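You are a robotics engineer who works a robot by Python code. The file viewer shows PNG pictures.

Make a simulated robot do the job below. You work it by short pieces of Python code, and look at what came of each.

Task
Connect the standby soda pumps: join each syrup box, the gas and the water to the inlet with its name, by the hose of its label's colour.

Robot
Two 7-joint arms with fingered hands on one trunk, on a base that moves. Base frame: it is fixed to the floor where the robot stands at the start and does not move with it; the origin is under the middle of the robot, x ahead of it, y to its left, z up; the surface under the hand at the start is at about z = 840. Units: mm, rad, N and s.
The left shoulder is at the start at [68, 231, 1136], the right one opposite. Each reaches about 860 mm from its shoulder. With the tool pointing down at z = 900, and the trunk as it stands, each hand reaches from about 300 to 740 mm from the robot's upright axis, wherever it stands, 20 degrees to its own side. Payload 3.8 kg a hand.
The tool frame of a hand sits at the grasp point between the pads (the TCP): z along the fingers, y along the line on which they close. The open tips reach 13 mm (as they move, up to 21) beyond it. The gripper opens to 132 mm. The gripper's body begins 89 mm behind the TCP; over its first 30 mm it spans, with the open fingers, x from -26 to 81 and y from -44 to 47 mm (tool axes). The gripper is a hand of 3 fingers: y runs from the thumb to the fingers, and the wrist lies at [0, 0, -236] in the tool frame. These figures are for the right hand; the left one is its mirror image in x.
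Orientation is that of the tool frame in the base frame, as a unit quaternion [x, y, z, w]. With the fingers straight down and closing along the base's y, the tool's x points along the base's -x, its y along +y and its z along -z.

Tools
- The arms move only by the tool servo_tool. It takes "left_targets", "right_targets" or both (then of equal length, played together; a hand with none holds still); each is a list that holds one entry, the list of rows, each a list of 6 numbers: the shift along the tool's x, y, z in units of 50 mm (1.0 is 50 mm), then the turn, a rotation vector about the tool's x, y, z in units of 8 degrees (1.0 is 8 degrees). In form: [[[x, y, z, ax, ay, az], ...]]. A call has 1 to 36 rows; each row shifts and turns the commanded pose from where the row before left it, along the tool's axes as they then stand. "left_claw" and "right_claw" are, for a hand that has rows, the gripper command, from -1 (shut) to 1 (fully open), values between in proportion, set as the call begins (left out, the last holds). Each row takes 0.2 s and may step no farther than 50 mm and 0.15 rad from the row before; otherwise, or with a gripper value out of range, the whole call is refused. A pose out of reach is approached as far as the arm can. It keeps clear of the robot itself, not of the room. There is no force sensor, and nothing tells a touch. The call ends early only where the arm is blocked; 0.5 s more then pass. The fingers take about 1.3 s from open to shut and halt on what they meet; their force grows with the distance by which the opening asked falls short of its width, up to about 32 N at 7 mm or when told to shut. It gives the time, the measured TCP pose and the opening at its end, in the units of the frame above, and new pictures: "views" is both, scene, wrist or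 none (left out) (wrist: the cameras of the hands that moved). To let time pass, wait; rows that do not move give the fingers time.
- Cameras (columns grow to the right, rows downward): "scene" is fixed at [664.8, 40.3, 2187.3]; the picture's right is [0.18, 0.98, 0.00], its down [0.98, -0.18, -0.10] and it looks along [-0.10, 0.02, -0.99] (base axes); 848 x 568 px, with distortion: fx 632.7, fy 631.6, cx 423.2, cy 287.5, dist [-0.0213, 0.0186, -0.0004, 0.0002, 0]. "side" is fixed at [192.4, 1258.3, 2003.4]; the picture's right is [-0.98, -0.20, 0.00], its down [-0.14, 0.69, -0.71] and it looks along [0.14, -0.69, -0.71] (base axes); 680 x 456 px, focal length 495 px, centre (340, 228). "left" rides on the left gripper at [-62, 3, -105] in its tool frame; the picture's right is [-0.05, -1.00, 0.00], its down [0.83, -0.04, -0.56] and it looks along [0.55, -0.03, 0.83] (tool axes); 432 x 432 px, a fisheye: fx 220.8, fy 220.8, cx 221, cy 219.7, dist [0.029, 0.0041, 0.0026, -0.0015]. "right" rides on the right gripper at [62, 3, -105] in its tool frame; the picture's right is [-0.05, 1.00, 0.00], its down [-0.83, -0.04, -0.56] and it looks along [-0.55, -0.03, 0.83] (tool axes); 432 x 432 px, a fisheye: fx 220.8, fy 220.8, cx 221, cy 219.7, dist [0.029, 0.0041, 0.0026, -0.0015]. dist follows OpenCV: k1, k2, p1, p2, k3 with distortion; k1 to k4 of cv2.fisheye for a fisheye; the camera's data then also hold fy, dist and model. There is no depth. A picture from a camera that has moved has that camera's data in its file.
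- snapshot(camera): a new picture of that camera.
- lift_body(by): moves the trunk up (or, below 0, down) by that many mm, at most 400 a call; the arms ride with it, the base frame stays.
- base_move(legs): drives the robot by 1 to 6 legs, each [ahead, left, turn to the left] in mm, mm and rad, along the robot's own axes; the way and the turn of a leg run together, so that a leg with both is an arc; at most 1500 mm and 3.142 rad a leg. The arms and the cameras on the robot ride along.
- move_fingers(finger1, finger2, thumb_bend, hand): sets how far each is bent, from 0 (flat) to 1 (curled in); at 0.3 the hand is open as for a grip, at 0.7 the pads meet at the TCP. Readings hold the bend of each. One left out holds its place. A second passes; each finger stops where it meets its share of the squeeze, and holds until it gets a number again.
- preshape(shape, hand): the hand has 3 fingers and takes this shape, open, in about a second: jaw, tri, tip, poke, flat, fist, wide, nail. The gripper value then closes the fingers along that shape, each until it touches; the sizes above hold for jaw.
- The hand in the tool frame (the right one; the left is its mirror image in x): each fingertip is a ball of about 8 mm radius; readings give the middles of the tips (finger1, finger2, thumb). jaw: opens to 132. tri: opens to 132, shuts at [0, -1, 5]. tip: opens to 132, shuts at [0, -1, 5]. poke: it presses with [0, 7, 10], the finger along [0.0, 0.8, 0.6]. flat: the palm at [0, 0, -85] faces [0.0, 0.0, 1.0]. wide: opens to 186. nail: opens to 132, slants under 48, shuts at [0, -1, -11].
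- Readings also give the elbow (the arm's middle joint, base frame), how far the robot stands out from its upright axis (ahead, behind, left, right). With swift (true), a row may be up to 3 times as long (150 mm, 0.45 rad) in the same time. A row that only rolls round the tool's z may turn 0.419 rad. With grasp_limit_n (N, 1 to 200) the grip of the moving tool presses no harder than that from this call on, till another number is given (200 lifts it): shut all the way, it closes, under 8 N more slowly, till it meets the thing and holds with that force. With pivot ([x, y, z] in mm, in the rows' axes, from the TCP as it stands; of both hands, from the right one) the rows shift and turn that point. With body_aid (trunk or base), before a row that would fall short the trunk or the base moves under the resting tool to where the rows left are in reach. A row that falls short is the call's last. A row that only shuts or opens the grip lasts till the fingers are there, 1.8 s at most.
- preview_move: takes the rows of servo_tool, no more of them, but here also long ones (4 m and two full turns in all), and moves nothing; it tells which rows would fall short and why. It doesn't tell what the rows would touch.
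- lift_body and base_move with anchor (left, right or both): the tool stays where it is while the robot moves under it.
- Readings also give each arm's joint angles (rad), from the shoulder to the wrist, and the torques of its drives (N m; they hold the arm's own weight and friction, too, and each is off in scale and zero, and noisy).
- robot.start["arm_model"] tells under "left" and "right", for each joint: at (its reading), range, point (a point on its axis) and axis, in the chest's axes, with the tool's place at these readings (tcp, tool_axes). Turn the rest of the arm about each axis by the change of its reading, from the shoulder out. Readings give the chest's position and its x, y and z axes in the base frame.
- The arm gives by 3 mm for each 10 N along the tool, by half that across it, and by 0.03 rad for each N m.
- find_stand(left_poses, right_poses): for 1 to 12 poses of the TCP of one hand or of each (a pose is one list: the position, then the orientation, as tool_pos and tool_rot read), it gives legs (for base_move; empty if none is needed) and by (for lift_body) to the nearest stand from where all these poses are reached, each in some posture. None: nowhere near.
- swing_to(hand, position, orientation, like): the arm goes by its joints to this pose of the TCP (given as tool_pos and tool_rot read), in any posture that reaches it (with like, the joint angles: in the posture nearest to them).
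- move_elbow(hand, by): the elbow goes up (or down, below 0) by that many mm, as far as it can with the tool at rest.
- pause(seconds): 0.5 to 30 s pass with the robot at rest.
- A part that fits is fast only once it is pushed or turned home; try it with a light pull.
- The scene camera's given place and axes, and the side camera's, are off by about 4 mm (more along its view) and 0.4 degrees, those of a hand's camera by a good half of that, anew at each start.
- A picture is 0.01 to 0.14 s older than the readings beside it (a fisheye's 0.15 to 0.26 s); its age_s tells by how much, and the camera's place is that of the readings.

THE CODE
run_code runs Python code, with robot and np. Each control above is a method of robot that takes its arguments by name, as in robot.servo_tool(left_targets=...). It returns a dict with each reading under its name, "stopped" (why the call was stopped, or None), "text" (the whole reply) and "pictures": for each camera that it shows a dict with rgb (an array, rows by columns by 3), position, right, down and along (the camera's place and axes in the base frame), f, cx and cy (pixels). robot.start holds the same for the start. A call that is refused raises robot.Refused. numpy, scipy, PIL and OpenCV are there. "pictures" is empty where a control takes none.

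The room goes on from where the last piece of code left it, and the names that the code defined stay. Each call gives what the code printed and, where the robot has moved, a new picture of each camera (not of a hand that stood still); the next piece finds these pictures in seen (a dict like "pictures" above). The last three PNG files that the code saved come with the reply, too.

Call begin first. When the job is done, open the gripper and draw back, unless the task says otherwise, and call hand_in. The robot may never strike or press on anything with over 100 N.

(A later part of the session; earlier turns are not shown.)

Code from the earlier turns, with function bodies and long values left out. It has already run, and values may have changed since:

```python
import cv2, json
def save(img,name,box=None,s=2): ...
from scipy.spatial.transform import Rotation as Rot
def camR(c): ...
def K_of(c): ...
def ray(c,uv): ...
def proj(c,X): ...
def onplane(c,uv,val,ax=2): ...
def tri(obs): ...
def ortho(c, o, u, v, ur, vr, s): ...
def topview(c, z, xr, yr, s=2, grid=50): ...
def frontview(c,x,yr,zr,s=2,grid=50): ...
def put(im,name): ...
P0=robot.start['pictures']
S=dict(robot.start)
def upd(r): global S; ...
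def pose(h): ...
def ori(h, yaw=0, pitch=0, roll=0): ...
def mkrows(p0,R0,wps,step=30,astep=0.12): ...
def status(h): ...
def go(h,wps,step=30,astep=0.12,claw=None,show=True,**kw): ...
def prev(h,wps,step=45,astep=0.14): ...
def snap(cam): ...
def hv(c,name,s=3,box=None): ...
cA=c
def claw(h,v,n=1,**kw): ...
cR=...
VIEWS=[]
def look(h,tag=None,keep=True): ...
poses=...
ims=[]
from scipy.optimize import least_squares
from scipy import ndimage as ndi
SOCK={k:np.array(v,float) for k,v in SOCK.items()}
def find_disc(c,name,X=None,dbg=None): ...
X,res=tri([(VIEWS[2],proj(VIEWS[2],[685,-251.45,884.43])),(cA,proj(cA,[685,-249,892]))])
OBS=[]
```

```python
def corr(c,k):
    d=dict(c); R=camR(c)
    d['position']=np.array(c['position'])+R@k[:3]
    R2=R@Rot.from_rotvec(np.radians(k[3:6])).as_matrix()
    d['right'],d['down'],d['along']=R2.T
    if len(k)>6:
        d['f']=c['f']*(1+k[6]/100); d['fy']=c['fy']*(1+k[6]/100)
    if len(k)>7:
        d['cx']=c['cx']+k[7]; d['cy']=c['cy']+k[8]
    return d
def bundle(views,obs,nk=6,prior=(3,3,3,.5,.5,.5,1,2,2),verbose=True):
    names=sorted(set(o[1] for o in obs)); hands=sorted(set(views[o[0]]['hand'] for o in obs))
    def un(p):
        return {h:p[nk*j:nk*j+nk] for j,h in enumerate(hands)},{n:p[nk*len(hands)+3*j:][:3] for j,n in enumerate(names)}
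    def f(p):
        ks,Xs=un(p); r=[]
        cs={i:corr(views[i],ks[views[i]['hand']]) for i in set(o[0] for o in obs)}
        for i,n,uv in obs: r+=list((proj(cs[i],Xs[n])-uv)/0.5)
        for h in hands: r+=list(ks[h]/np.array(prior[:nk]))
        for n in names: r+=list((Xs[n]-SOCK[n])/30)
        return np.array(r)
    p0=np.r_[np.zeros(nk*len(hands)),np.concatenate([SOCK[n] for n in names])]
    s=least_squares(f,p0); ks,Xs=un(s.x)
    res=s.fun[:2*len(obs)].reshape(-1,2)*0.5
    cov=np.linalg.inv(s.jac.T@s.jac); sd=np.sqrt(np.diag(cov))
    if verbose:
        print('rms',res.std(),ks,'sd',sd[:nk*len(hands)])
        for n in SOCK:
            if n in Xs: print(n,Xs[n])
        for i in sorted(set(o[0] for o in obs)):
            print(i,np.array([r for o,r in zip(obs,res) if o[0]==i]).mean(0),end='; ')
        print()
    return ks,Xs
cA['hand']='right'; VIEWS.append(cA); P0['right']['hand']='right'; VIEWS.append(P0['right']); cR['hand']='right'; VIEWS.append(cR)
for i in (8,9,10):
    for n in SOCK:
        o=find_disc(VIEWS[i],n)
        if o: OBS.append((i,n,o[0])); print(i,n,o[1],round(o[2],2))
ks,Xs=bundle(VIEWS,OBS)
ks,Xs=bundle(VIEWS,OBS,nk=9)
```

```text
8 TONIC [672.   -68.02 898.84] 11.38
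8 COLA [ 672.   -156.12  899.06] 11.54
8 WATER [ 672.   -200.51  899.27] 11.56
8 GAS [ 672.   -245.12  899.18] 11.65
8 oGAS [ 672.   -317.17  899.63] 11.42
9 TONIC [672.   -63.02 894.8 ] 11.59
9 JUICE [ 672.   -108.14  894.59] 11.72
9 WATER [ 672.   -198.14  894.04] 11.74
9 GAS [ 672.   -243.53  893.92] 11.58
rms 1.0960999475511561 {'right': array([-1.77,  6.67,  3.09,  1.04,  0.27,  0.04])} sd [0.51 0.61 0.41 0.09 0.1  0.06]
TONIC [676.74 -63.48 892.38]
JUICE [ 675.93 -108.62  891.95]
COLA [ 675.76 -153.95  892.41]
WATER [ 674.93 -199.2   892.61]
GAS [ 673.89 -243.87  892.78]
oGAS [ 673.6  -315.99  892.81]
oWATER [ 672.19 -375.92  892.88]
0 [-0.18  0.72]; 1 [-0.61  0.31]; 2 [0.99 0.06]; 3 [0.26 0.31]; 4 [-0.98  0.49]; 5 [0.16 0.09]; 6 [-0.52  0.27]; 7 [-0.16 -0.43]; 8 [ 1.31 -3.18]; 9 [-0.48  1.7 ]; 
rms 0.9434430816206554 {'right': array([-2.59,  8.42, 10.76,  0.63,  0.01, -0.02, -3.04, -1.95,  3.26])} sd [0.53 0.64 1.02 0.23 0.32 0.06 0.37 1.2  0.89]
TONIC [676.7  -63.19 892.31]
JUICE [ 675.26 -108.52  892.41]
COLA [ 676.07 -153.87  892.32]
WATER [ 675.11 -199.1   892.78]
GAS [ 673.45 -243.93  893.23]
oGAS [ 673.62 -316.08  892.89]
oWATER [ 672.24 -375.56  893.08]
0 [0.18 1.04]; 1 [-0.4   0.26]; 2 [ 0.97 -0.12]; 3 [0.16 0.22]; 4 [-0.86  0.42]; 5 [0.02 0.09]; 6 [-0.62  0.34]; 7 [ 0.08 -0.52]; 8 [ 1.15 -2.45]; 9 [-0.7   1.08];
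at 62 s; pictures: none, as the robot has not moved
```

```python
OBS=[o for o in OBS if o[0]!=8]
ks,Xs=bundle(VIEWS,OBS)
ks9,Xs9=bundle(VIEWS,OBS,nk=9)
for c in VIEWS[:8]:
    p,R=c['tool']; print(R.inv().apply(c['position']-p),R.inv().apply(c['along']).round(4).tolist(),R.inv().apply(c['right']).round(4).tolist())
```

```text
rms 0.35169024702463125 {'right': array([-1.27,  2.89,  4.8 ,  0.12, -0.  ,  0.04])} sd [0.55 0.65 0.42 0.1  0.12 0.06]
TONIC [677.55 -63.96 890.77]
JUICE [ 676.98 -109.36  890.87]
COLA [ 676.54 -154.34  890.71]
WATER [ 675.08 -199.49  891.53]
GAS [ 674.19 -244.37  891.76]
oGAS [ 673.81 -316.33  891.27]
oWATER [ 670.95 -375.74  892.93]
0 [ 0.02 -0.03]; 1 [-0.43  0.42]; 2 [ 0.9  -0.33]; 3 [-0.07 -0.05]; 4 [-0.35  0.25]; 5 [ 0.08 -0.2 ]; 6 [-0.1   0.11]; 7 [-0.08 -0.1 ]; 9 [ 0.11 -0.13]; 
rms 0.3501387252094455 {'right': array([-1.27,  2.55,  3.78,  0.06, -0.18,  0.05,  0.43, -0.61, -0.1 ])} sd [0.58 0.76 1.17 0.23 0.32 0.06 0.46 1.24 0.96]
TONIC [677.61 -64.05 890.67]
JUICE [ 677.12 -109.46  890.73]
COLA [ 676.51 -154.43  890.66]
WATER [ 675.06 -199.58  891.44]
GAS [ 674.26 -244.44  891.63]
oGAS [ 673.76 -316.4   891.19]
oWATER [ 670.92 -375.87  892.88]
0 [-0.01 -0.06]; 1 [-0.44  0.43]; 2 [ 0.91 -0.32]; 3 [-0.07 -0.05]; 4 [-0.34  0.26]; 5 [ 0.08 -0.21]; 6 [-0.08  0.09]; 7 [-0.11 -0.1 ]; 9 [ 0.09 -0.1 ]; 
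[  63.59    2.21 -105.98] [-0.5542, -0.0265, 0.8319] [-0.0505, 0.9987, -0.0017]
[  62.91    3.2  -105.12] [-0.5534, -0.0298, 0.8323] [-0.0524, 0.9986, 0.001]
[  62.51    2.79 -105.61] [-0.5537, -0.0306, 0.8321] [-0.0534, 0.9986, 0.0012]
[  63.21    3.51 -104.82] [-0.5555, -0.0298, 0.831] [-0.0515, 0.9986, 0.0014]
[  61.8     2.51 -105.1 ] [-0.5567, -0.0261, 0.8303] [-0.0497, 0.9987, -0.0019]
[  62.14    1.48 -104.59] [-0.5545, -0.0259, 0.8318] [-0.0508, 0.9987, -0.0029]
[  62.37    1.19 -105.43] [-0.5557, -0.0279, 0.8309] [-0.0519, 0.9987, -0.0013]
[  61.87    2.1  -105.26] [-0.5563, -0.0283, 0.8306] [-0.0519, 0.9986, -0.0008]
at 62 s; pictures: none, as the robot has not moved
```

```python
KC={'right':ks['right'].copy(),'left':np.zeros(6)}
for n in Xs: SOCK[n]=Xs[n]
def cc(c): return corr(c,KC[c['hand']])
def rel(h,d=(0,0,0),rv=(0,0,0),n=1,**kw):
    p,R=pose(h)
    row=list(R.inv().apply(np.array(d,float))/50/n)+list(R.inv().apply(np.array(rv,float))/8/n)
    return upd(robot.servo_tool(**{h+'_targets':[[[float(x) for x in row]]*n]},**kw))
go('right',[([610,-170,910],ori('right',0,8))])
cmd=np.zeros(3); c0=None
for d in [(0,0,0),(0,0,0),(0,3,0),(0,3,0),(0,-3,0),(0,-3,0),(0,0,-3),(0,0,-3),(0,0,3),(0,0,3),(5,0,0),(5,0,0),(0,1,0),(0,1,0),(0,-1,0),(0,-1,0)]:
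    rel('right',d); cmd+=d
    c=look('right',keep=False)
    if c0 is None: c0=c
    e=[]
    for n in ['JUICE','COLA','WATER']:
        o=find_disc(cc(c),n)
        if o: e.append(o[1]-SOCK[n])
    print(cmd,'tool',c['tool'][0]-c0['tool'][0]-cmd,'cam',c['position']-c0['position']-cmd,'rot',np.degrees(Rot.from_matrix(camR(c)@camR(c0).T).as_rotvec()),'img',np.mean(e,0)[1:])
```

```text
right pos [ 609.7 -169.1  911.8] yaw/roll/pitch [-0.11  0.12  8.15] w 131.2 q [ 1.87  0.98 -1.31  1.44  1.55 -1.47 -0.68] elbow [364.3, -380.6, 1146.9] t 63.7
[0. 0. 0.] tool [0. 0. 0.] cam [0. 0. 0.] rot [-0.  0. -0.] img [-0.39  0.71]
[0. 0. 0.] tool [ 0.  -0.1  0.1] cam [ 0.  -0.1  0. ] rot [-0.   -0.   -0.01] img [-0.41  0.73]
[0. 3. 0.] tool [ 0.9  0.3 -1.8] cam [ 1.   0.5 -1.8] rot [-0.01 -0.07  0.09] img [0.31 0.59]
[0. 6. 0.] tool [ 0.3 -1.8 -1. ] cam [ 1.1  1.4 -1.6] rot [-0.04  0.01  0.04] img [1.06 0.16]
[0. 3. 0.] tool [ 0.5 -0.4 -0.9] cam [ 1.1  1.  -1. ] rot [-0.02  0.06  0.08] img [-0.05  0.72]
[0. 0. 0.] tool [ 0.9 -0.5 -0.2] cam [ 1.1  1.1 -0.4] rot [0.   0.03 0.04] img [0.09 1.12]
[ 0.  0. -3.] tool [ 0.2  0.5 -0.1] cam [ 1.1  2.3 -0.5] rot [-0.01 -0.09  0.02] img [1.16 1.66]
[ 0.  0. -6.] tool [ 0.3 -2.  -1.7] cam [ 1.5 -0.6 -0.9] rot [-0.01  0.    0.1 ] img [-0.55  1.48]
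[ 0.  0. -3.] tool [ 1.3 -0.8 -0.9] cam [ 1.9  1.4 -2. ] rot [-0.05 -0.    0.09] img [0.03 0.8 ]
[0. 0. 0.] tool [ 1.2 -0.4 -1.9] cam [ 0.8  1.4 -0.9] rot [0.02 0.03 0.02] img [0.06 0.9 ]
[5. 0. 0.] tool [-0.3 -1.3 -1.3] cam [ 0.1 -0.2 -1.7] rot [0.05 0.01 0.07] img [-0.78  0.44]
[10.  0.  0.] tool [ 0.3 -0.3  0.1] cam [ 1.4  0.7 -1.5] rot [0.05 0.09 0.01] img [-0.    0.33]
[10.  1.  0.] tool [-0.2 -0.4  0.4] cam [ 0.5 -0.6 -0.7] rot [-0.06 -0.07  0.07] img [-1.08  0.72]
[10.  2.  0.] tool [-0.6 -0.8  1.5] cam [ 0.3  0.5 -1.2] rot [-0.09 -0.09  0.15] img [-0.29  0.78]
[10.  1.  0.] tool [-0.3 -1.6  0.1] cam [0.6 0.8 0. ] rot [-0.03 -0.    0.04] img [0.04 1.24]
[10.  0.  0.] tool [-0.3 -1.1 -0.6] cam [0.8 1.3 0.5] rot [-0.04 -0.08  0.09] img [0.63 2.43]
at 79 s; pictures: scene, right, side
```

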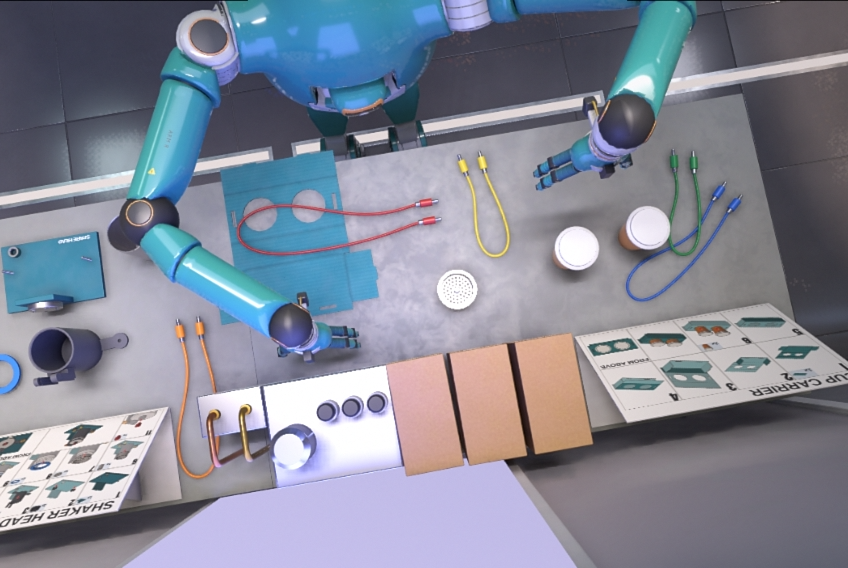

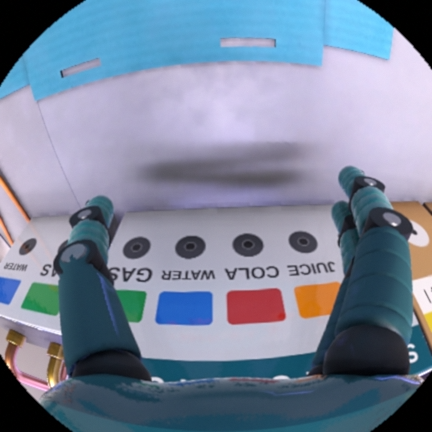

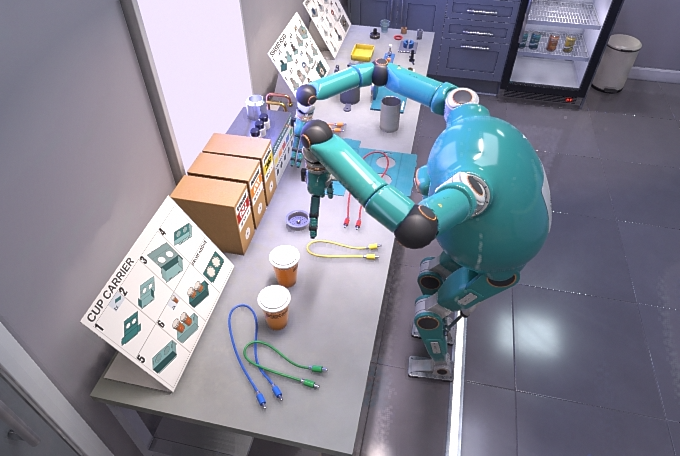

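```python
CMD={h:pose(h) for h in ('left','right')}
def resync(h=None):
    for k in ([h] if h else ['left','right']): CMD[k]=pose(k)
def blend(h,a=0.3):
    p,R=CMD[h]; pm,Rm=pose(h)
    dp=pm-p; dr=(Rm*R.inv()).as_rotvec()
    if np.linalg.norm(dp)>4 or np.linalg.norm(dr)>0.03: print('  off from command:',dp,np.degrees(dr)); return
    CMD[h]=(p+a*dp,Rot.from_rotvec(a*dr)*R)
def go(h,wps,step=30,astep=0.12,claw=None,show=True,a=0.3,**kw):
    p,R=CMD[h]
    rows=mkrows(p,R,wps,step,astep)
    r=None
    while rows:
        now=rows[:36]; rows=rows[36:]
        ar={h+'_targets':[now]}
        if claw is not None: ar[h+'_claw']=claw
        r=upd(robot.servo_tool(**ar,**kw))
        p,R=CMD[h]
        for w in now:
            p=p+R.apply(np.array(w[:3])*50); R=R*Rot.from_rotvec(np.array(w[3:])*np.radians(8))
        CMD[h]=(p,R)
        if r['stopped'] or 'short' in r['text']:
            print([l for l in r['text'].split('\n') if 'short' in l]); resync(h); break
    else:
        if a: blend(h,a)
    if show: status(h)
    return r
def mv(h,d=(0,0,0),**kw):
    p,R=CMD[h]; return go(h,[(p+np.array(d,float),R)],**kw)
import inspect
def find_disc(c,name,X=None,minpts=36):
    X=SOCK[name] if X is None else X
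    white=name[0]=='b'; r0=20 if white else 12
    uv=proj(c,X)
    if not(10<uv[0]<422 and 10<uv[1]<422): return None
    s=4; W=r0+12
    for it in range(2):
        im=ortho(c,X,[0,-1,0],[0,0,-1],(-W,W),(-W,W),s).astype(float)
        g=im[...,2] if white else im[...,1]
        if it==0:
            k=np.zeros((2*(r0+3)*s+1,)*2); rr=np.hypot(*(np.mgrid[:k.shape[0],:k.shape[1]]-(r0+3)*s))/s
            k[rr<r0]=1
            if white: k[rr<4]=-0.5
            else: k=-k
            m=cv2.matchTemplate(g.astype(np.float32),k.astype(np.float32),cv2.TM_CCOEFF_NORMED)
            j,i=np.unravel_index(m.argmax(),m.shape); cx=i+(r0+3)*s; cy=j+(r0+3)*s
            X=X+np.array([0,-(cx/s-W),-(cy/s-W)]); sc=m.max()
            if sc<0.6: return None
        else:
            pts=[]
            for a in np.arange(0,360,7.5):
                rs=np.arange(r0-3.5,r0+3.5,0.1)
                px=(W+rs*np.cos(np.radians(a)))*s; py=(W+rs*np.sin(np.radians(a)))*s
                v=ndi.map_coordinates(g,[py,px],order=1); 
                if not white: v=-v
                d=-ndi.gaussian_filter1d(v,4,order=1); i=d.argmax()
                if v[:10].mean()-v[-10:].mean()>25 and 3<i<len(rs)-4: pts.append([rs[i]*np.cos(np.radians(a)),rs[i]*np.sin(np.radians(a))])
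            if len(pts)<minpts: return None
            pts=np.array(pts)
            f=least_squares(lambda p:np.hypot(pts[:,0]-p[0],pts[:,1]-p[1])-p[2],[0,0,r0],loss='soft_l1',f_scale=0.3)
            if np.median(np.abs(f.fun))>0.35: return None
            X=X+np.array([0,-f.x[0],-f.x[1]])
    return proj(c,X),X,f.x[2]
for n,y in (('bCOLA',243),('bJUICE',130),('bTONIC',16)): SOCK[n]=np.array([679,y,891.])
go('right',[([480,-320,1020],ori('right',0,8))])
posesL=[([520,200,1080],ori('left',0,20)),([600,200,930],ori('left',0,10)),([600,190,930],ori('left',20,25)),([600,130,925],ori('left',0,8)),([600,120,940],ori('left',-30,20)),([590,60,940],ori('left',0,20,20)),([590,20,940],ori('left',0,20,-20)),([600,-20,920],ori('left',-20,10)),([500,0,950],ori('left',0,10)),([400,60,980],ori('left',0,10))]
r=prev('left',posesL)
```

```text
right pos [ 481.9 -320.2 1022.3] yaw/roll/pitch [-0.02 -0.23  8.02] w 131.2 q [ 1.9   1.59 -1.16  1.91  1.78 -1.62 -0.78] elbow [225.6, -509.8, 1202.1] t 81.5
left hand would fall short: row 18 (row 18: joint 6, 7 at its end (1 is at the shoulder); short by 90.0 mm and 0.0 rad; another posture of the arm reaches the last pose; with body_aid the robot looks for a place from which the rows are in reach)
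left fingertips at the last pose, as now bent (base frame): [[389.0, -14.0, 972.0], [412.0, -14.0, 976.0], [400.0, 135.0, 976.0]]
at 81 s; pictures: scene, right, side
```

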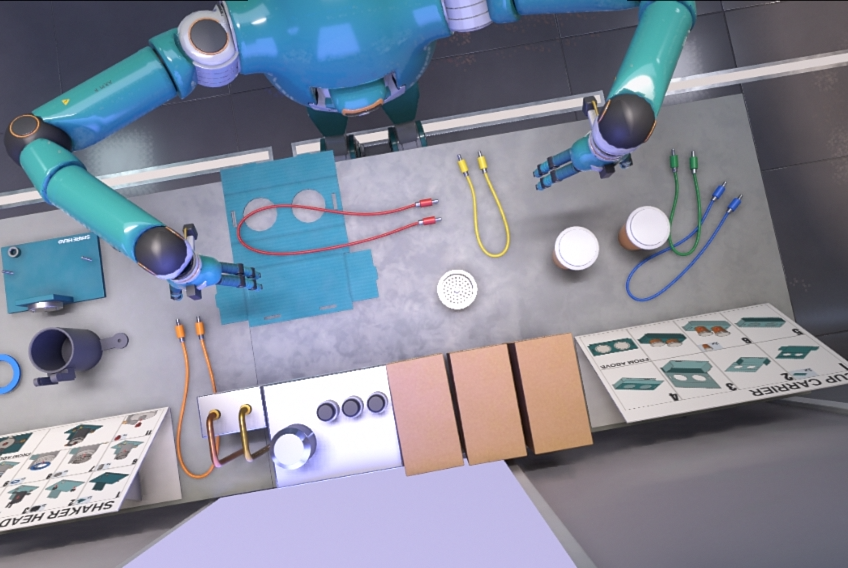

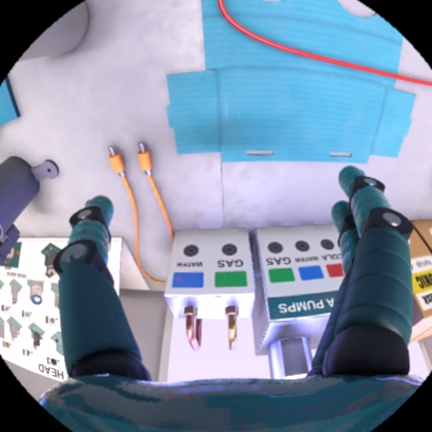

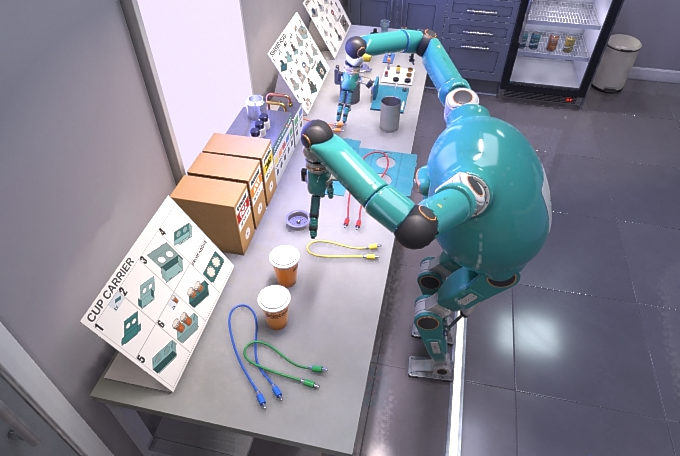

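```python
def prev(h,wps,step=45,astep=0.14,quiet=False):
    p,R=CMD[h]
    for f in (1,1.5,2,3,4,6):
        rows=mkrows(p,R,wps,step*f,astep*f)
        if len(rows)<=36: break
    r=robot.preview_move(**{h+'_targets':[rows]}); ok='every row' in r['text']
    if not ok or not quiet: print(len(rows),'rows:',r['text'].split('\n')[0])
    return ok
ims=[]
for p in posesL[:9]:
    if not prev('left',[p],quiet=True): continue
    go('left',[p]); c=look('left'); c['cmd']=CMD['left']; ims.append(c['rgb'][::-1,::-1])
while len(ims)%3: ims.append(np.zeros_like(ims[0]))
put(np.vstack([np.hstack(ims[i:i+3]) for i in range(0,len(ims),3)]),'views.png')
OBS=[]
for i,c in enumerate(VIEWS):
    if i==8: continue
    for n in SOCK:
        o=find_disc(cc(c),n)
        if o: OBS.append((i,n,o[0])); 
        if o and (i>10 or n[0]=='b'): print(i,n,o[1],round(o[2],2))
ks,Xs=bundle(VIEWS,OBS)
```

```text
left pos [ 520.1  197.8 1080. ] yaw/roll/pitch [ 0.27  0.19 19.81] w 131.9 q [ 2.59  1.33 -1.81  1.91 -1.31  1.34  2.62] elbow [256.5, 438.8, 1298.7] t 83.4
left pos [600.8 198.6 927. ] yaw/roll/pitch [-0.02 -0.23  9.87] w 131.9 q [ 2.23  1.08 -1.86  1.54 -1.31  1.17  2.42] elbow [339.1, 389.1, 1232.4] t 85.5
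left pos [599.2 190.9 929.2] yaw/roll/pitch [19.83  0.07 25.09] w 131.9 q [ 1.68  1.02 -1.04  1.77 -2.02  1.64  2.99] elbow [349.0, 410.7, 1105.9] t 88.6
left pos [598.7 128.8 926.4] yaw/roll/pitch [-0.    0.    7.91] w 131.9 q [ 1.76  0.85 -1.02  1.45 -1.75  1.68  2.52] elbow [377.5, 352.6, 1106.3] t 90.2
left pos [599.6 121.1 940.2] yaw/roll/pitch [-30.34   0.29  19.98] w 131.9 q [ 1.68  0.97 -0.96  1.66 -1.78  1.48  2.07] elbow [356.7, 397.5, 1101.0] t 92.1
left pos [589.8  61.3 941.3] yaw/roll/pitch [-0.16 20.02 19.62] w 131.9 q [ 1.9   0.58 -1.19  1.46 -2.03  1.87  2.71] elbow [397.2, 262.2, 1122.5] t 94.2
left pos [591.3  21.1 941.4] yaw/roll/pitch [  0.34 -20.17  19.82] w 131.9 q [ 1.62  0.78 -0.86  1.68 -1.92  1.44  2.81] elbow [377.4, 348.6, 1063.3] t 96.4
left pos [601.  -21.1 917.9] yaw/roll/pitch [-20.14  -0.24   9.83] w 131.9 q [ 1.85  0.49 -1.04  1.21 -1.84  1.63  2.29] elbow [400.7, 237.1, 1100.4] t 98.3
left pos [499.4   1.9 951. ] yaw/roll/pitch [ 0.22 -0.13 10.44] w 131.9 q [ 1.84  0.64 -1.02  1.71 -1.76  1.79  3.  ] elbow [398.3, 285.7, 1110.4] t 100.0
0 bJUICE [679.   129.63 891.48] 18.94
0 bTONIC [679.    15.26 889.97] 19.42
3 bTONIC [679.    16.88 889.36] 19.5
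10 bJUICE [679.   131.17 890.71] 18.99
10 bTONIC [679.    15.8  890.43] 19.23
11 bCOLA [679.   245.83 894.53] 18.54
11 bJUICE [679.   131.11 892.35] 18.73
11 TONIC [677.55 -61.25 890.29] 11.85
11 JUICE [ 676.98 -105.78  890.32] 11.83
12 bCOLA [679.   245.37 891.27] 18.2
12 bJUICE [679.   131.81 889.34] 18.64
13 bCOLA [679.   245.22 892.58] 18.09
13 bJUICE [679.   133.5  891.25] 18.37
13 bTONIC [679.    20.72 889.5 ] 18.66
14 bJUICE [679.   130.75 889.73] 18.55
14 TONIC [677.55 -60.2  887.93] 11.84
14 JUICE [ 676.98 -104.78  887.67] 11.96
15 bCOLA [679.   243.34 892.28] 18.12
15 bJUICE [679.   130.59 890.15] 18.55
15 bTONIC [679.    16.16 887.61] 18.89
15 TONIC [677.55 -60.56 888.11] 11.9
16 bJUICE [679.   129.43 889.07] 18.52
16 bTONIC [679.    16.88 886.97] 18.97
16 COLA [ 676.54 -150.58  887.45] 12.0
17 bCOLA [679.   237.59 891.12] 18.15
17 bTONIC [679.    13.61 887.61] 18.82
17 TONIC [677.55 -63.94 888.21] 11.85
17 JUICE [ 676.98 -108.56  887.98] 11.81
17 WATER [ 675.08 -196.14  888.2 ] 11.87
17 GAS [ 674.19 -239.99  888.2 ] 11.93
17 oGAS [ 673.81 -312.13  887.74] 11.84
18 bJUICE [679.   126.67 890.1 ] 18.32
18 bTONIC [679.    15.69 887.6 ] 18.81
18 TONIC [677.55 -61.86 888.26] 11.83
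18 JUICE [ 676.98 -106.18  888.14] 11.87
18 COLA [ 676.54 -150.66  887.79] 11.82
19 bJUICE [679.   127.46 888.61] 18.49
19 bTONIC [679.    14.76 886.33] 18.99
19 TONIC [677.55 -63.87 886.9 ] 11.84
19 JUICE [ 676.98 -108.69  886.8 ] 11.95
19 oGAS [ 673.81 -314.88  886.22] 12.03
rms 0.44576118960117006 {'left': array([-0.78,  1.63, -5.45, -0.14,  0.15,  0.01]), 'right': array([-1.4 ,  2.47,  5.21, -0.04,  0.07,  0.14])} sd [0.5  0.59 0.41 0.1  0.09 0.06 0.45 0.49 0.33 0.08 0.09 0.05]
bCOLA [683.03 247.53 891.95]
bJUICE [681.33 130.6  891.36]
bTONIC [678.98  15.48 890.66]
TONIC [678.29 -63.81 890.69]
JUICE [ 677.66 -109.11  890.73]
COLA [ 677.01 -154.24  890.47]
WATER [ 675.75 -199.38  891.14]
GAS [ 675.03 -244.25  891.24]
oGAS [ 674.22 -316.28  890.81]
oWATER [ 672.11 -375.98  892.02]
0 [0.09 0.19]; 1 [-0.29  0.67]; 2 [ 0.92 -0.44]; 3 [-0.32  0.07]; 4 [-0.23  0.15]; 5 [-0.07 -0.33]; 6 [-0.08 -0.05]; 7 [-0.11 -0.15]; 9 [ 0.28 -0.3 ]; 10 [-0.16  0.09]; 11 [ 0.27 -0.36]; 12 [0.62 0.27]; 13 [-0.45 -1.05]; 14 [-0.1  -0.11]; 15 [-0.09  0.19]; 16 [0.79 0.71]; 17 [-0.    0.43]; 18 [-0.92 -0.32]; 19 [0.45 0.06];
at 100 s; pictures: scene, left, side, views.png
```

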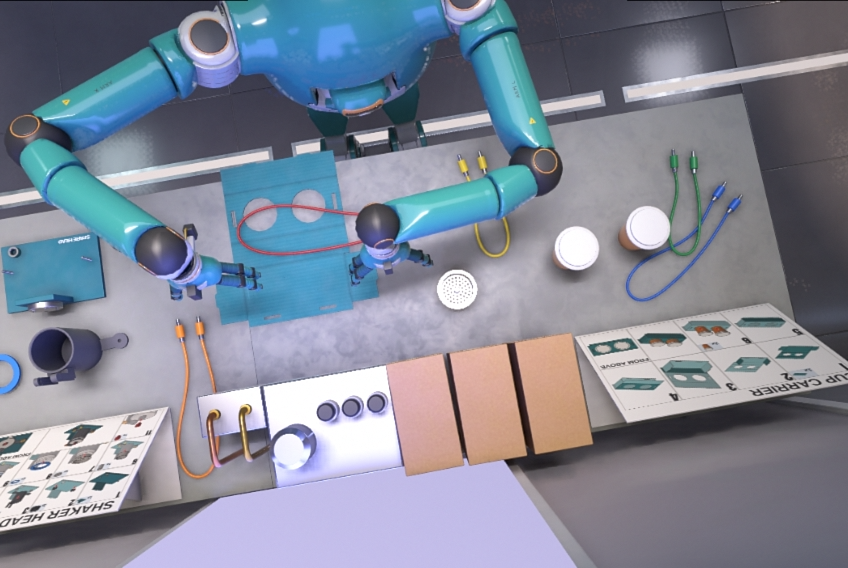

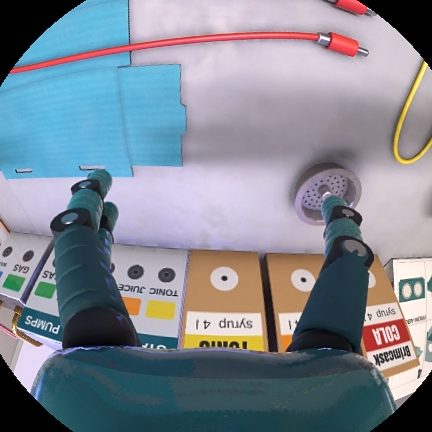

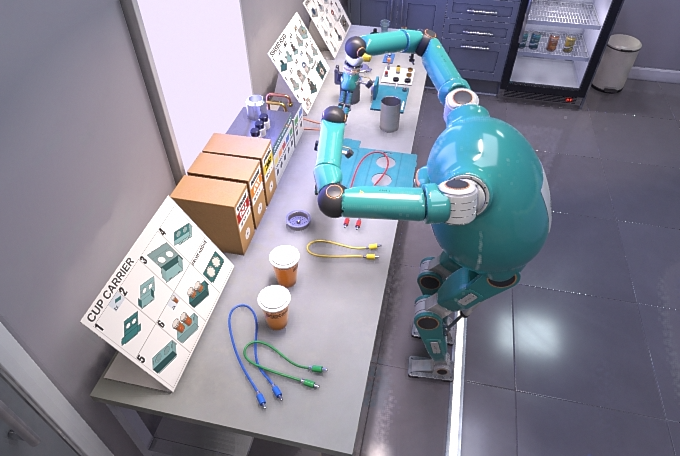

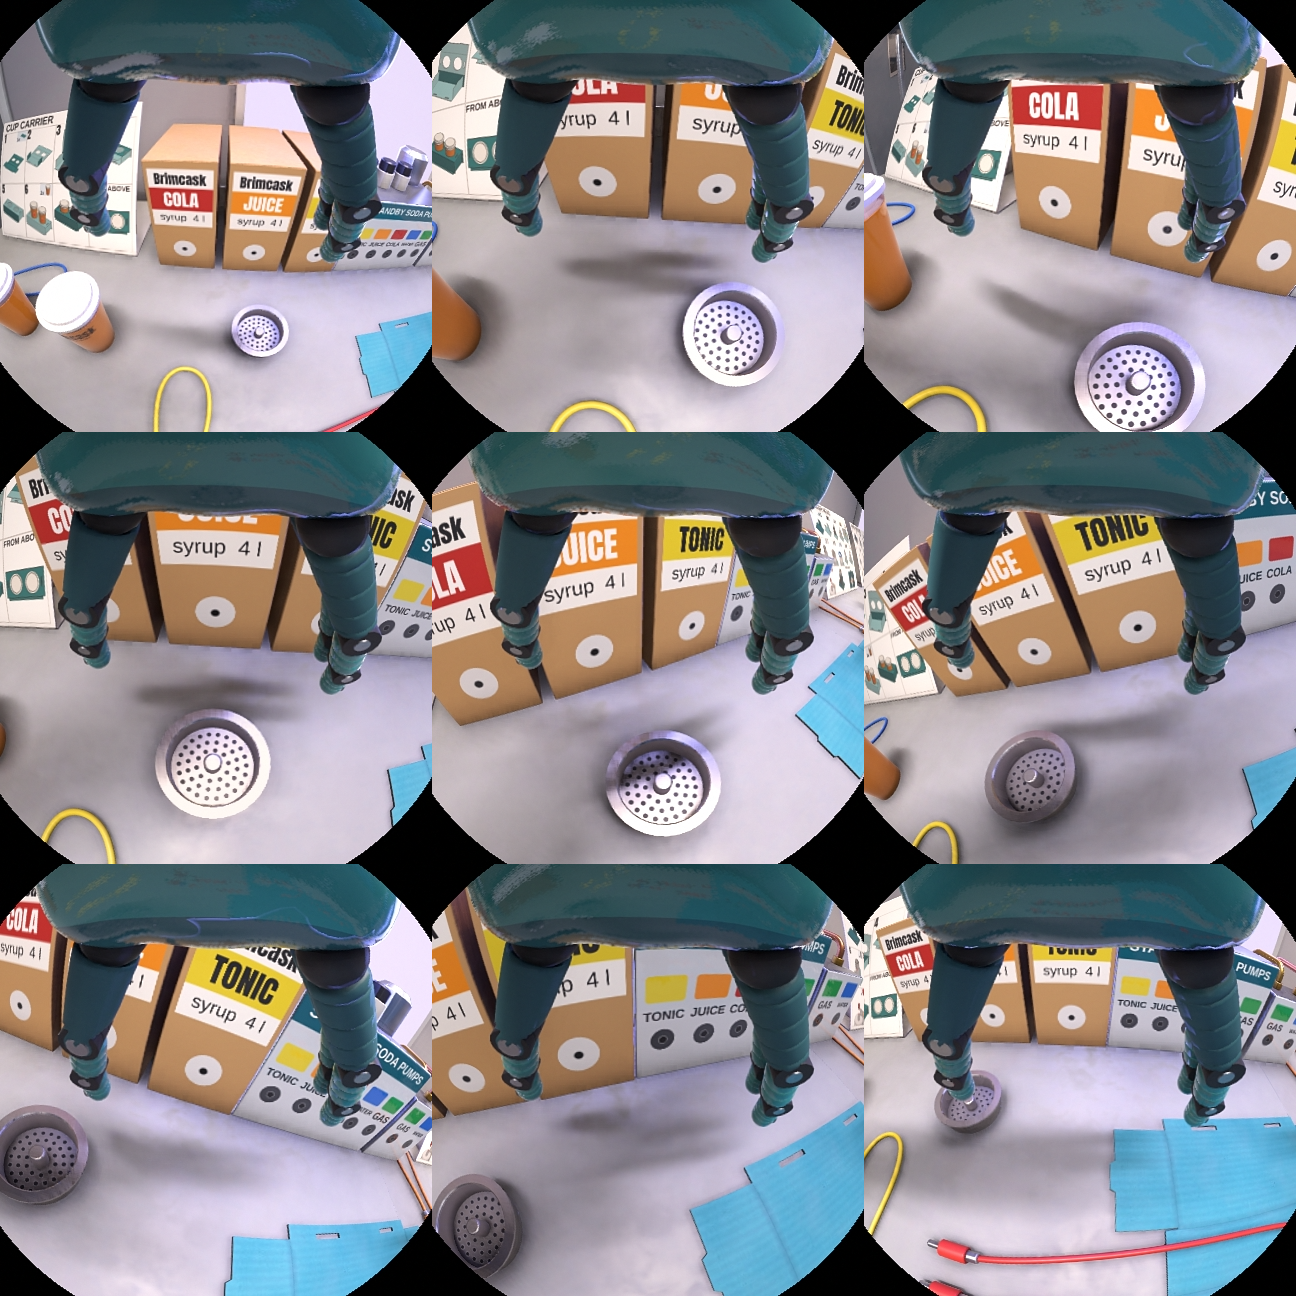

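```python
KC.update(ks)
ys=np.array([Xs[n][1] for n in SOCK]); xs=np.array([Xs[n][0] for n in SOCK]); fit=np.polyfit(ys,xs,1); print(fit)
for n in SOCK: SOCK[n]=np.array([np.polyval(fit,Xs[n][1]),Xs[n][1],891.0])
PYAW=-np.degrees(np.arctan(fit[0])); print(PYAW)
go('left',[([450,200,1080],ori('left',-20,10))])
go('right',[([590,-100,900],ori('right',0,0))],claw=-0.755)
upd(robot.pause(seconds=1))
c=look('right',keep=False); c2=cc(c); print(c['tips'],S['right_gripper_width'])
p,R=CMD['right']
def toolview(c,p,R,x,s=8):
    im=ortho(c,p+R.apply([x,0,0]),R.apply([0,-1,0]),R.apply([0,0,1]),(-75,75),(-60,20),s).copy()
    for a in range(-70,80,10): cv2.line(im,(int((a+75)*s),0),(int((a+75)*s),im.shape[0]),(255,255,0) if a==0 else (90,90,90),1); cv2.putText(im,str(-a),(int((a+75)*s)+2,12),0,0.4,(255,0,255),1)
    for b in range(-50,20,10): cv2.line(im,(0,int((b+60)*s)),(im.shape[1],int((b+60)*s)),(255,255,0) if b==0 else (90,90,90),1); cv2.putText(im,str(b),(2,int((b+60)*s)-2),0,0.4,(255,0,255),1)
    for t in c['tips']:
        if abs(t[0]-x)<4: cv2.circle(im,(int((75-t[1])*s),int((t[2]+60)*s)),int(8*s),(255,0,0),1)
    return im
put(np.vstack([toolview(c2,p,R,12),toolview(c2,p,R,0)]),'fing.png')
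```

```text
[  0.02 679.12]
-0.9543386690254937
left pos [ 447.5  201.4 1081.6] yaw/roll/pitch [-20.34   0.2   10.23] w 131.9 q [ 1.92  1.33 -0.88  2.   -1.29  1.8   2.4 ] elbow [291.8, 463.9, 1201.9] t 102.7
right pos [590.2 -99.7 897.7] yaw/roll/pitch [ 0.23 -0.23 -0.34] w 14.7 q [ 1.92  0.78 -1.33  1.28  1.64 -1.56 -0.65] elbow [390.5, -320.3, 1135.4] t 105.2
[[ 12.   16.1   5.2]
 [-11.8  15.5   5.2]
 [ -0.2 -17.2   4.2]] 14.8
at 107 s; pictures: scene, right, left, side, fing.png
```

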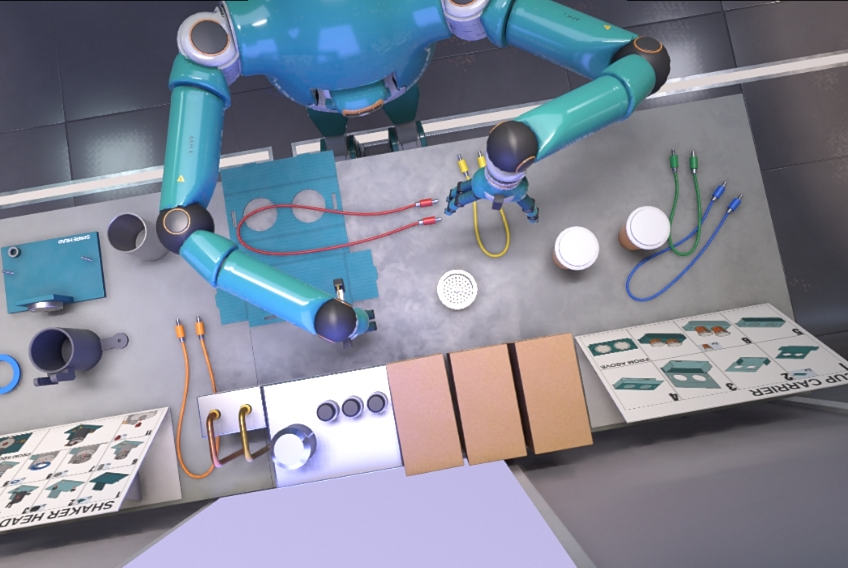

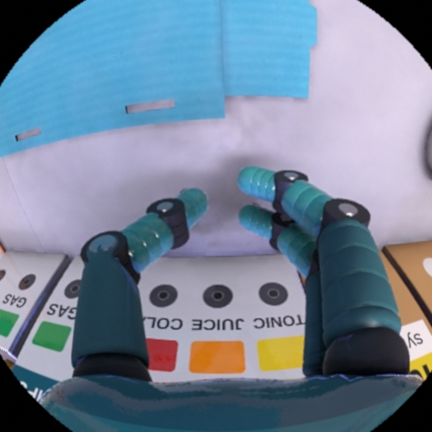

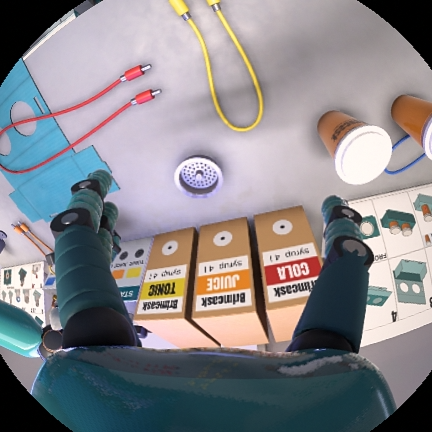

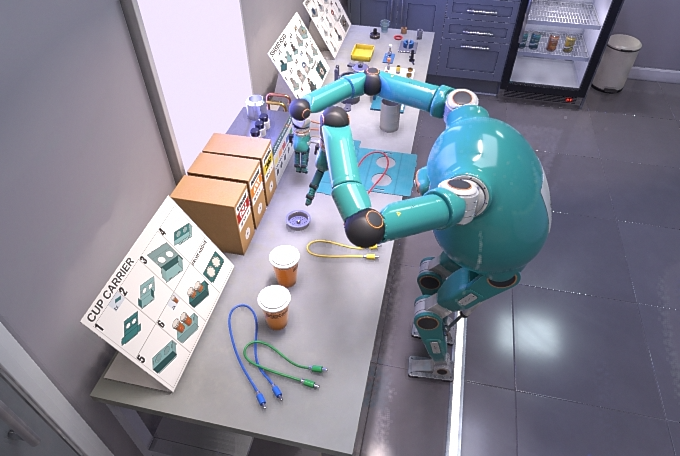

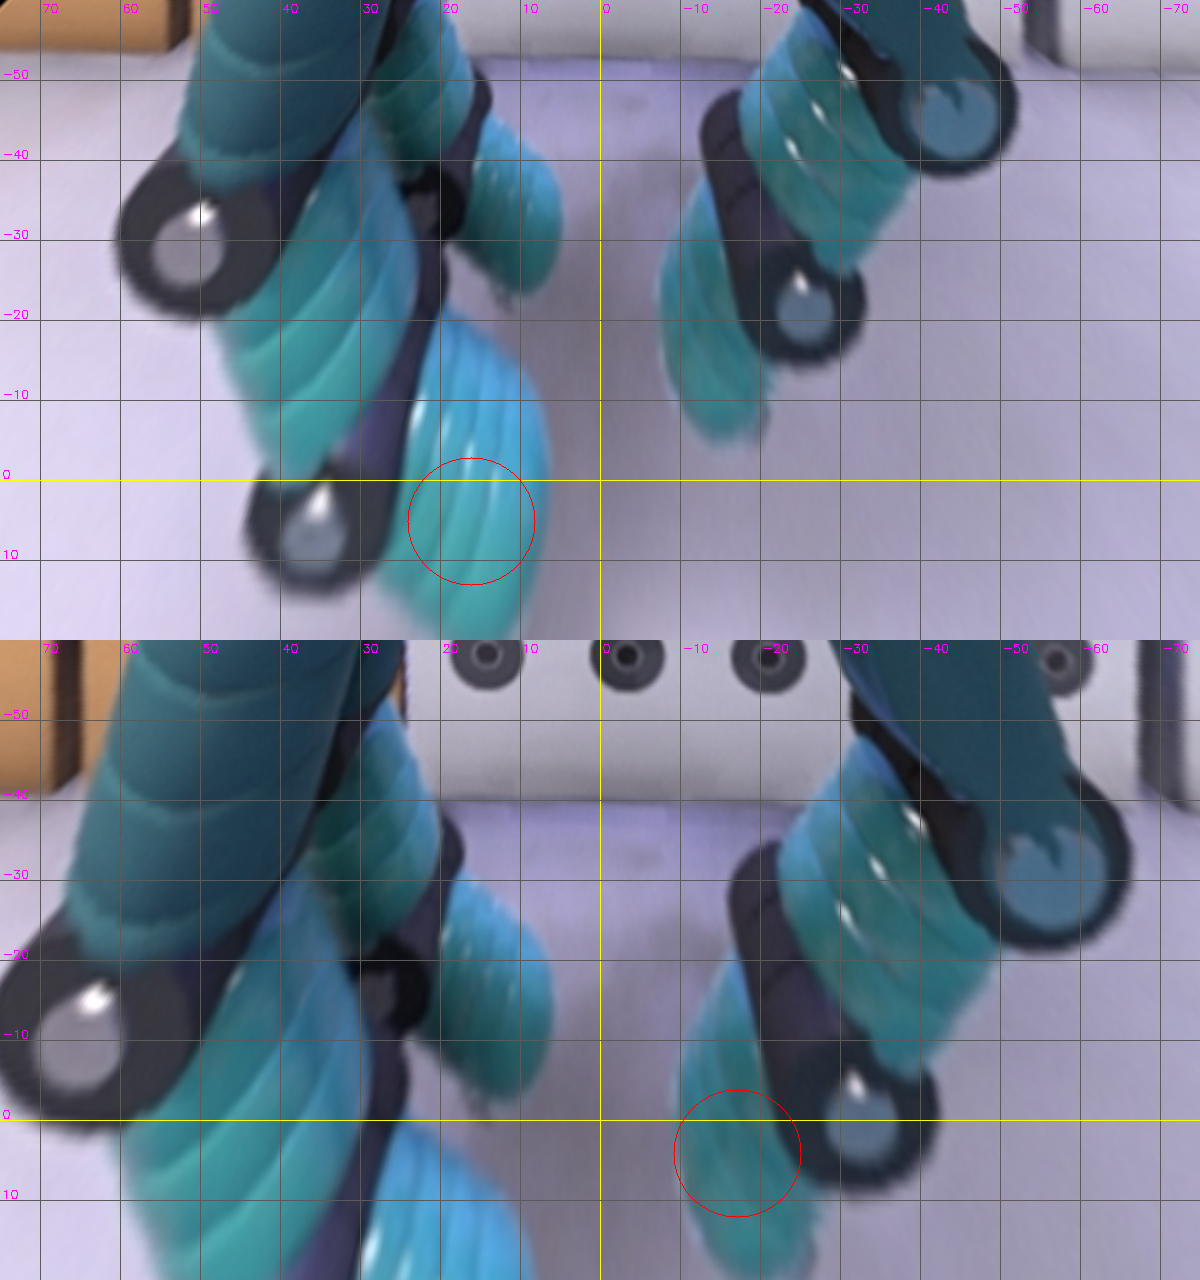

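```python
go('right',[([600,-100,870],ori('right',0,0))])
for i in range(3): mv('right',(0,0,-3),show=False)
for i in range(11):
    mv('right',(0,0,-1),show=False,a=0)
    c=look('right',keep=False); c2=cc(c)
    e=[find_disc(c2,n) for n in ('TONIC','JUICE','COLA')]
    print('cmd',round(CMD['right'][0][2],1),'tool',c['tool'][0][2],'cam',round(c['position'][2]-105.2,1),'tips z',c['tips'][:,2],'w',S['right_gripper_width'],'px',np.mean([o[0][1] for o in e if o]).round(2),len([o for o in e if o]),np.array(S['right_joint torques'])[:4])
mv('right',(0,0,40),a=0)
```

```text
right pos [ 599.9 -100.2  868.5] yaw/roll/pitch [ 0.23 -0.23 -0.34] w 14.8 q [ 1.88  0.74 -1.35  1.23  1.62 -1.51 -0.68] elbow [390.4, -311.0, 1125.7] t 107.5
cmd 859.4 tool 859.3 cam 858.8 tips z [5.2 5.2 4.2] w 14.8 px 330.76 2 [20.27  3.58  6.93 -0.42]
cmd 858.4 tool 858.7 cam 858.9 tips z [5.2 5.2 4.2] w 14.8 px 332.06 2 [20.36  3.66  6.92 -0.81]
cmd 857.4 tool 856.8 cam 857.6 tips z [5.2 5.2 4.2] w 14.8 px 333.39 2 [20.38  3.69  7.11 -0.82]
cmd 856.4 tool 856.3 cam 856.8 tips z [5.2 5.2 4.2] w 14.8 px 334.77 2 [20.13  3.54  7.24 -0.97]
cmd 855.4 tool 854.5 cam 855.1 tips z [5.2 5.2 4.2] w 14.8 px 336.16 2 [20.21  3.42  7.33 -0.66]
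cmd 854.4 tool 854.5 cam 855.1 tips z [5.2 5.2 4.2] w 14.8 px 336.1 2 [20.22  3.8   6.97 -0.87]
cmd 853.4 tool 854.0 cam 854.5 tips z [5.2 5.2 4.2] w 15.3 px 336.72 2 [19.41  4.03  6.81 -0.89]
cmd 852.4 tool 853.9 cam 854.4 tips z [5.2 5.2 4.2] w 16.0 px 336.98 2 [18.8   3.08  6.23 -0.56]
cmd 851.4 tool 853.8 cam 854.2 tips z [5.2 5.2 4.2] w 16.9 px 337.11 2 [17.69  3.37  5.94 -0.65]
cmd 850.4 tool 855.1 cam 854.5 tips z [5.2 5.2 3.7] w 14.4 px 336.63 2 [16.89  2.92  4.53 -0.46]
cmd 849.4 tool 854.8 cam 855.9 tips z [5.2 5.2 3.7] w 16.3 px 336.71 2 [15.09  2.82  4.83 -1.19]
right pos [ 599.4 -100.7  889.8] yaw/roll/pitch [ 0.23 -0.23 -0.23] w 16.1 q [ 1.9   0.75 -1.32  1.23  1.63 -1.55 -0.68] elbow [390.9, -314.1, 1130.7] t 120.4
at 120 s; pictures: scene, right, side
```

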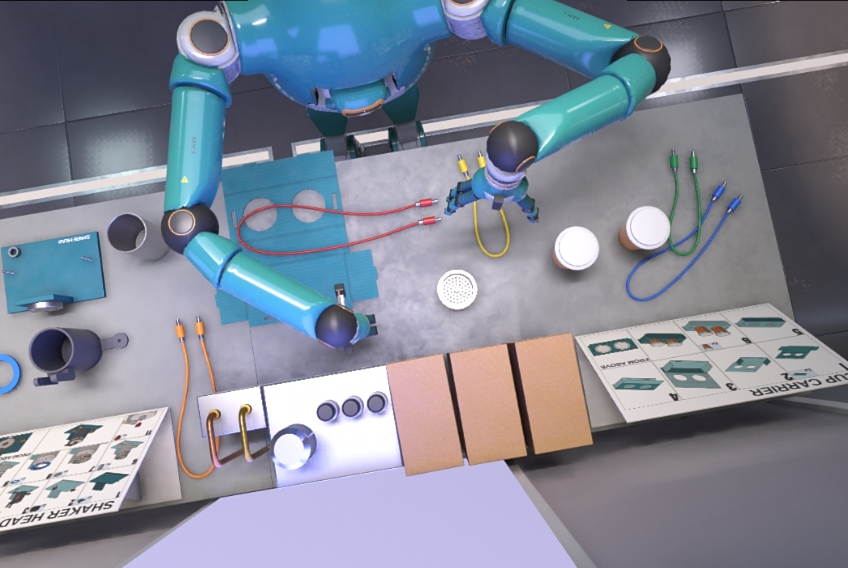

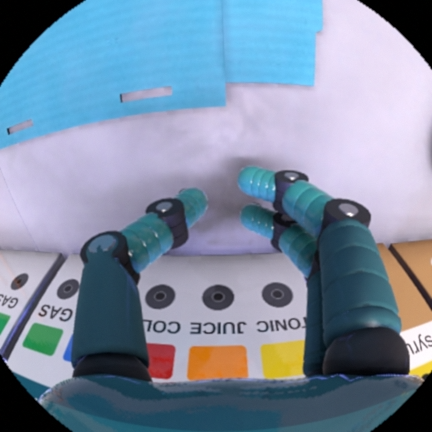

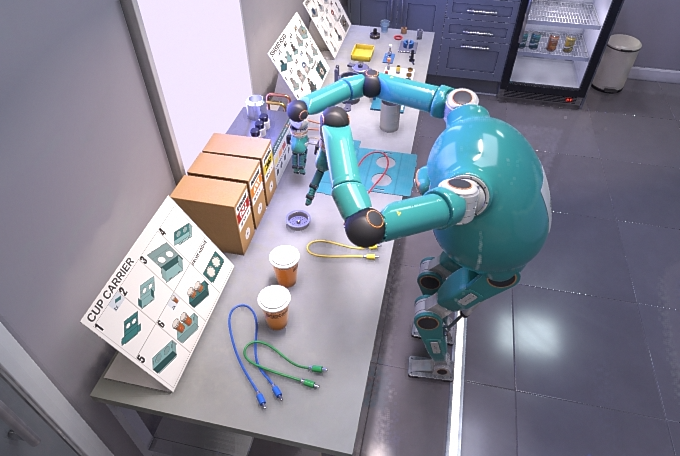

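```python
TZ=841.0; PZ=TZ+8
PARTS=[(-0.0,27.0,3.5),(-13.0,13.0,8.0),(-23.0,-13.0,5.0)]  # along the axis from the body's middle: stem, body, ferrule
def axis_of(yaw,pit):
    y,p=np.radians([yaw,pit]); return np.array([np.cos(y)*np.cos(p),np.sin(y)*np.cos(p),np.sin(p)])
def hitcyl(o,D,C,a,s0,s1,r):
    w=o-C; wa=w@a; da=D@a
    wp=w-wa*a; Dp=D-da[:,None]*a
    A=(Dp*Dp).sum(1); B=Dp@wp; Cc=wp@wp-r*r
    disc=B*B-A*Cc; ok=disc>0; sq=np.sqrt(np.maximum(disc,0))
    t0=(-B-sq)/A; t1=(-B+sq)/A
    da=np.where(np.abs(da)<1e-9,1e-9,da)
    u0=(s0-wa)/da; u1=(s1-wa)/da
    lo=np.maximum(t0,np.minimum(u0,u1)); hi=np.minimum(t1,np.maximum(u0,u1))
    return np.where(ok&(lo<hi),lo,np.inf)
def score(rgb,col):
    f=rgb.astype(float); R,G,B=f[...,0],f[...,1],f[...,2]; m=f.max(2)+20
    if col=='red': s=(R-np.maximum(G,B*0.9))/m/0.45
    elif col=='orange': s=(R-B)/m/0.5
    elif col=='yellow': s=(np.minimum(R,G)-B)/m/0.35
    elif col=='green': s=(G-np.maximum(R,B))/m/0.25
    elif col=='blue': s=(B-np.maximum(R,G))/m/0.35
    return np.clip(s*1.3-0.15,0,1)
def fingermask(rgb):
    f=rgb.astype(float); R,G,B=f[...,0],f[...,1],f[...,2]; m=f.max(2)+20
    teal=((np.minimum(G,B)-R)/m>0.12)&(np.abs(G-B)/m<0.27)
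    return teal
def fitplug(cams,col,C,yaw,pit=0,free=(1,1,0,1,0),prior=(10,10,3,20,5),ignore_f=True,iters=2,ss=3):
    x0=np.r_[C,yaw,pit].astype(float); x=x0.copy(); idx=[i for i in range(5) if free[i]]
    for it in range(iters):
        dat=[]
        for c in cams:
            a=axis_of(x[3],x[4]); uv=proj(c,x[:3]); rad=int(c['f']*24/np.linalg.norm(x[:3]-c['position']))+3
            u0,v0=max(int(uv[0])-rad,0),max(int(uv[1])-rad,0); u1,v1=min(int(uv[0])+rad,c['rgb'].shape[1]),min(int(uv[1])+rad,c['rgb'].shape[0])
            sub=c['rgb'][v0:v1,u0:u1]
            us=u0+(np.arange((u1-u0)*ss)+0.5)/ss-0.5; vs=v0+(np.arange((v1-v0)*ss)+0.5)/ss-0.5
            U,V=np.meshgrid(us,vs); D=ray(c,np.c_[U.ravel(),V.ravel()])
            sc=score(sub,col); wt=np.ones(sc.shape)
            if ignore_f: wt[ndi.binary_dilation(ndi.binary_opening(fingermask(sub)&(sc<0.4)),iterations=1)]=0
            o=np.array(c['position'],float)
            near=np.isfinite(hitcyl(o,D,x[:3],a,-17-3*(it==0),17+3*(it==0),11+3*(it==0))).reshape(U.shape)[1::ss,1::ss]
            hose=np.isfinite(hitcyl(o,D,x[:3],a,-45,-15,5.5)).reshape(U.shape)[1::ss,1::ss]
            wt*=near*(~hose)
            dat.append((o,D,U.shape,sc,wt))
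        def f(p):
            y=x.copy(); y[idx]=p; a=axis_of(y[3],y[4]); r=[]
            for o,D,shp,sc,wt in dat:
                ts=[hitcyl(o,D,y[:3],a,*P) for P in PARTS]
                m=(np.isfinite(ts[1])&(ts[1]<=ts[0])&(ts[1]<=ts[2]+1e-6)).reshape(shp).astype(np.float32)
                m=cv2.GaussianBlur(m,(0,0),0.7*ss)[1::ss,1::ss]
                r.append(((m-sc)*wt).ravel()/0.3)
            r.append(((y-x0)/np.array(prior))[idx])
            return np.concatenate(r)
        def J(p):
            st=np.array([.3,.3,.3,1.5,1.5])[idx]
            return np.stack([(f(p+np.eye(len(idx))[i]*st[i])-f(p-np.eye(len(idx))[i]*st[i]))/(2*st[i]) for i in range(len(idx))],1)
        p=x[idx].copy()
        for k in range(12):
            Jm=J(p); d=np.linalg.lstsq(Jm,-f(p),rcond=None)[0]; p=p+d*(1.5 if k<5 else 1)
            if np.abs(d).max()<0.03: break
        x[idx]=p
    return x
def overlay(c,x,rad=None,s=8,extra=(),ctr=None,flip=True):
    a=axis_of(x[3],x[4]); C=x[:3]; uv=proj(c,C+4*a if ctr is None else ctr)
    if rad is None: rad=int(c['f']*36/np.linalg.norm(C-c['position']))
    s=max(1,int(round(400/rad)))
    u0,v0=int(uv[0])-rad,int(uv[1])-rad
    pad=cv2.copyMakeBorder(c['rgb'],200,200,200,200,cv2.BORDER_CONSTANT)
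    im=cv2.resize(pad[v0+200:v0+200+2*rad,u0+200:u0+200+2*rad],None,fx=s,fy=s,interpolation=cv2.INTER_CUBIC)
    def pl(X,colr,closed=True):
        q=((proj(c,X)-[u0,v0]+0.5)*s-0.5); cv2.polylines(im,[np.round(q*16).astype(np.int32)],closed,colr,1,cv2.LINE_AA,4)
    e1=np.cross(a,C-c['position']); e1/=np.linalg.norm(e1); e2=np.cross(a,e1); t=np.linspace(0,2*np.pi,40)
    for (s0,s1,r) in [(13,27,3.5)]+PARTS[1:]:
        for q in (s0,s1): pl(C+q*a+r*(np.cos(t)[:,None]*e1+np.sin(t)[:,None]*e2),(0,255,255))
        for sg in (1,-1): pl(np.array([C+s0*a+sg*r*e1,C+s1*a+sg*r*e1]),(0,255,255),False)
    for X in extra: pl(X,(255,255,0))
    if flip: im=im[::-1,::-1]
    return cv2.resize(im,(800,800),interpolation=cv2.INTER_AREA)
x=fitplug([cc(cR)],'red',[394,98,PZ],90); print(x)
x2=fitplug([cc(cR)],'red',[353,98,PZ],90); print(x2)
put(np.hstack([overlay(cc(cR),x),overlay(cc(cR),x2)]),'o.png')
PIT=6; S0=21
def grasp_pose(h,x,dz=0,s0=None):
    s0=S0 if s0 is None else s0
    a=axis_of(x[3],0); p=x[:3]-(s0-13+0.5)*a; p[2]=x[2]+7.0+dz
    return p,ori(h,x[3],PIT)
g=grasp_pose('right',x,35)
go('left',[([450,330,1100],ori('left',-20,10))])
wp=[([480,0,950],ori('right',45,PIT)),(g[0]+[0,0,30],g[1]),g]
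if prev('right',wp):
    go('right',wp,claw=-0.55); c=cc(look('right',keep=False))
    x=fitplug([c],'red',x[:3],x[3]); print(x); put(overlay(c,x),'o2.png')
```

```text
[397.05  97.1  849.    88.58   0.  ]
[357.21  97.83 849.    88.57   0.  ]
left pos [ 448.4  331.9 1100.7] yaw/roll/pitch [-20.12   0.01   9.9 ] w 131.9 q [ 1.84  1.66 -0.84  1.89 -1.23  1.81  2.  ] elbow [202.9, 518.7, 1210.3] t 121.9
13 rows: every row is in reach
right pos [394.6  89.  888.3] yaw/roll/pitch [88.61 -0.25  6.  ] w 28.6 q [ 1.95  0.51 -1.3   1.78  1.58 -1.46 -1.42] elbow [399.7, -233.1, 1126.1] t 125.3
[398.14  98.5  849.    89.22   0.  ]
at 126 s; pictures: scene, right, left, side, o.png, o2.png
```

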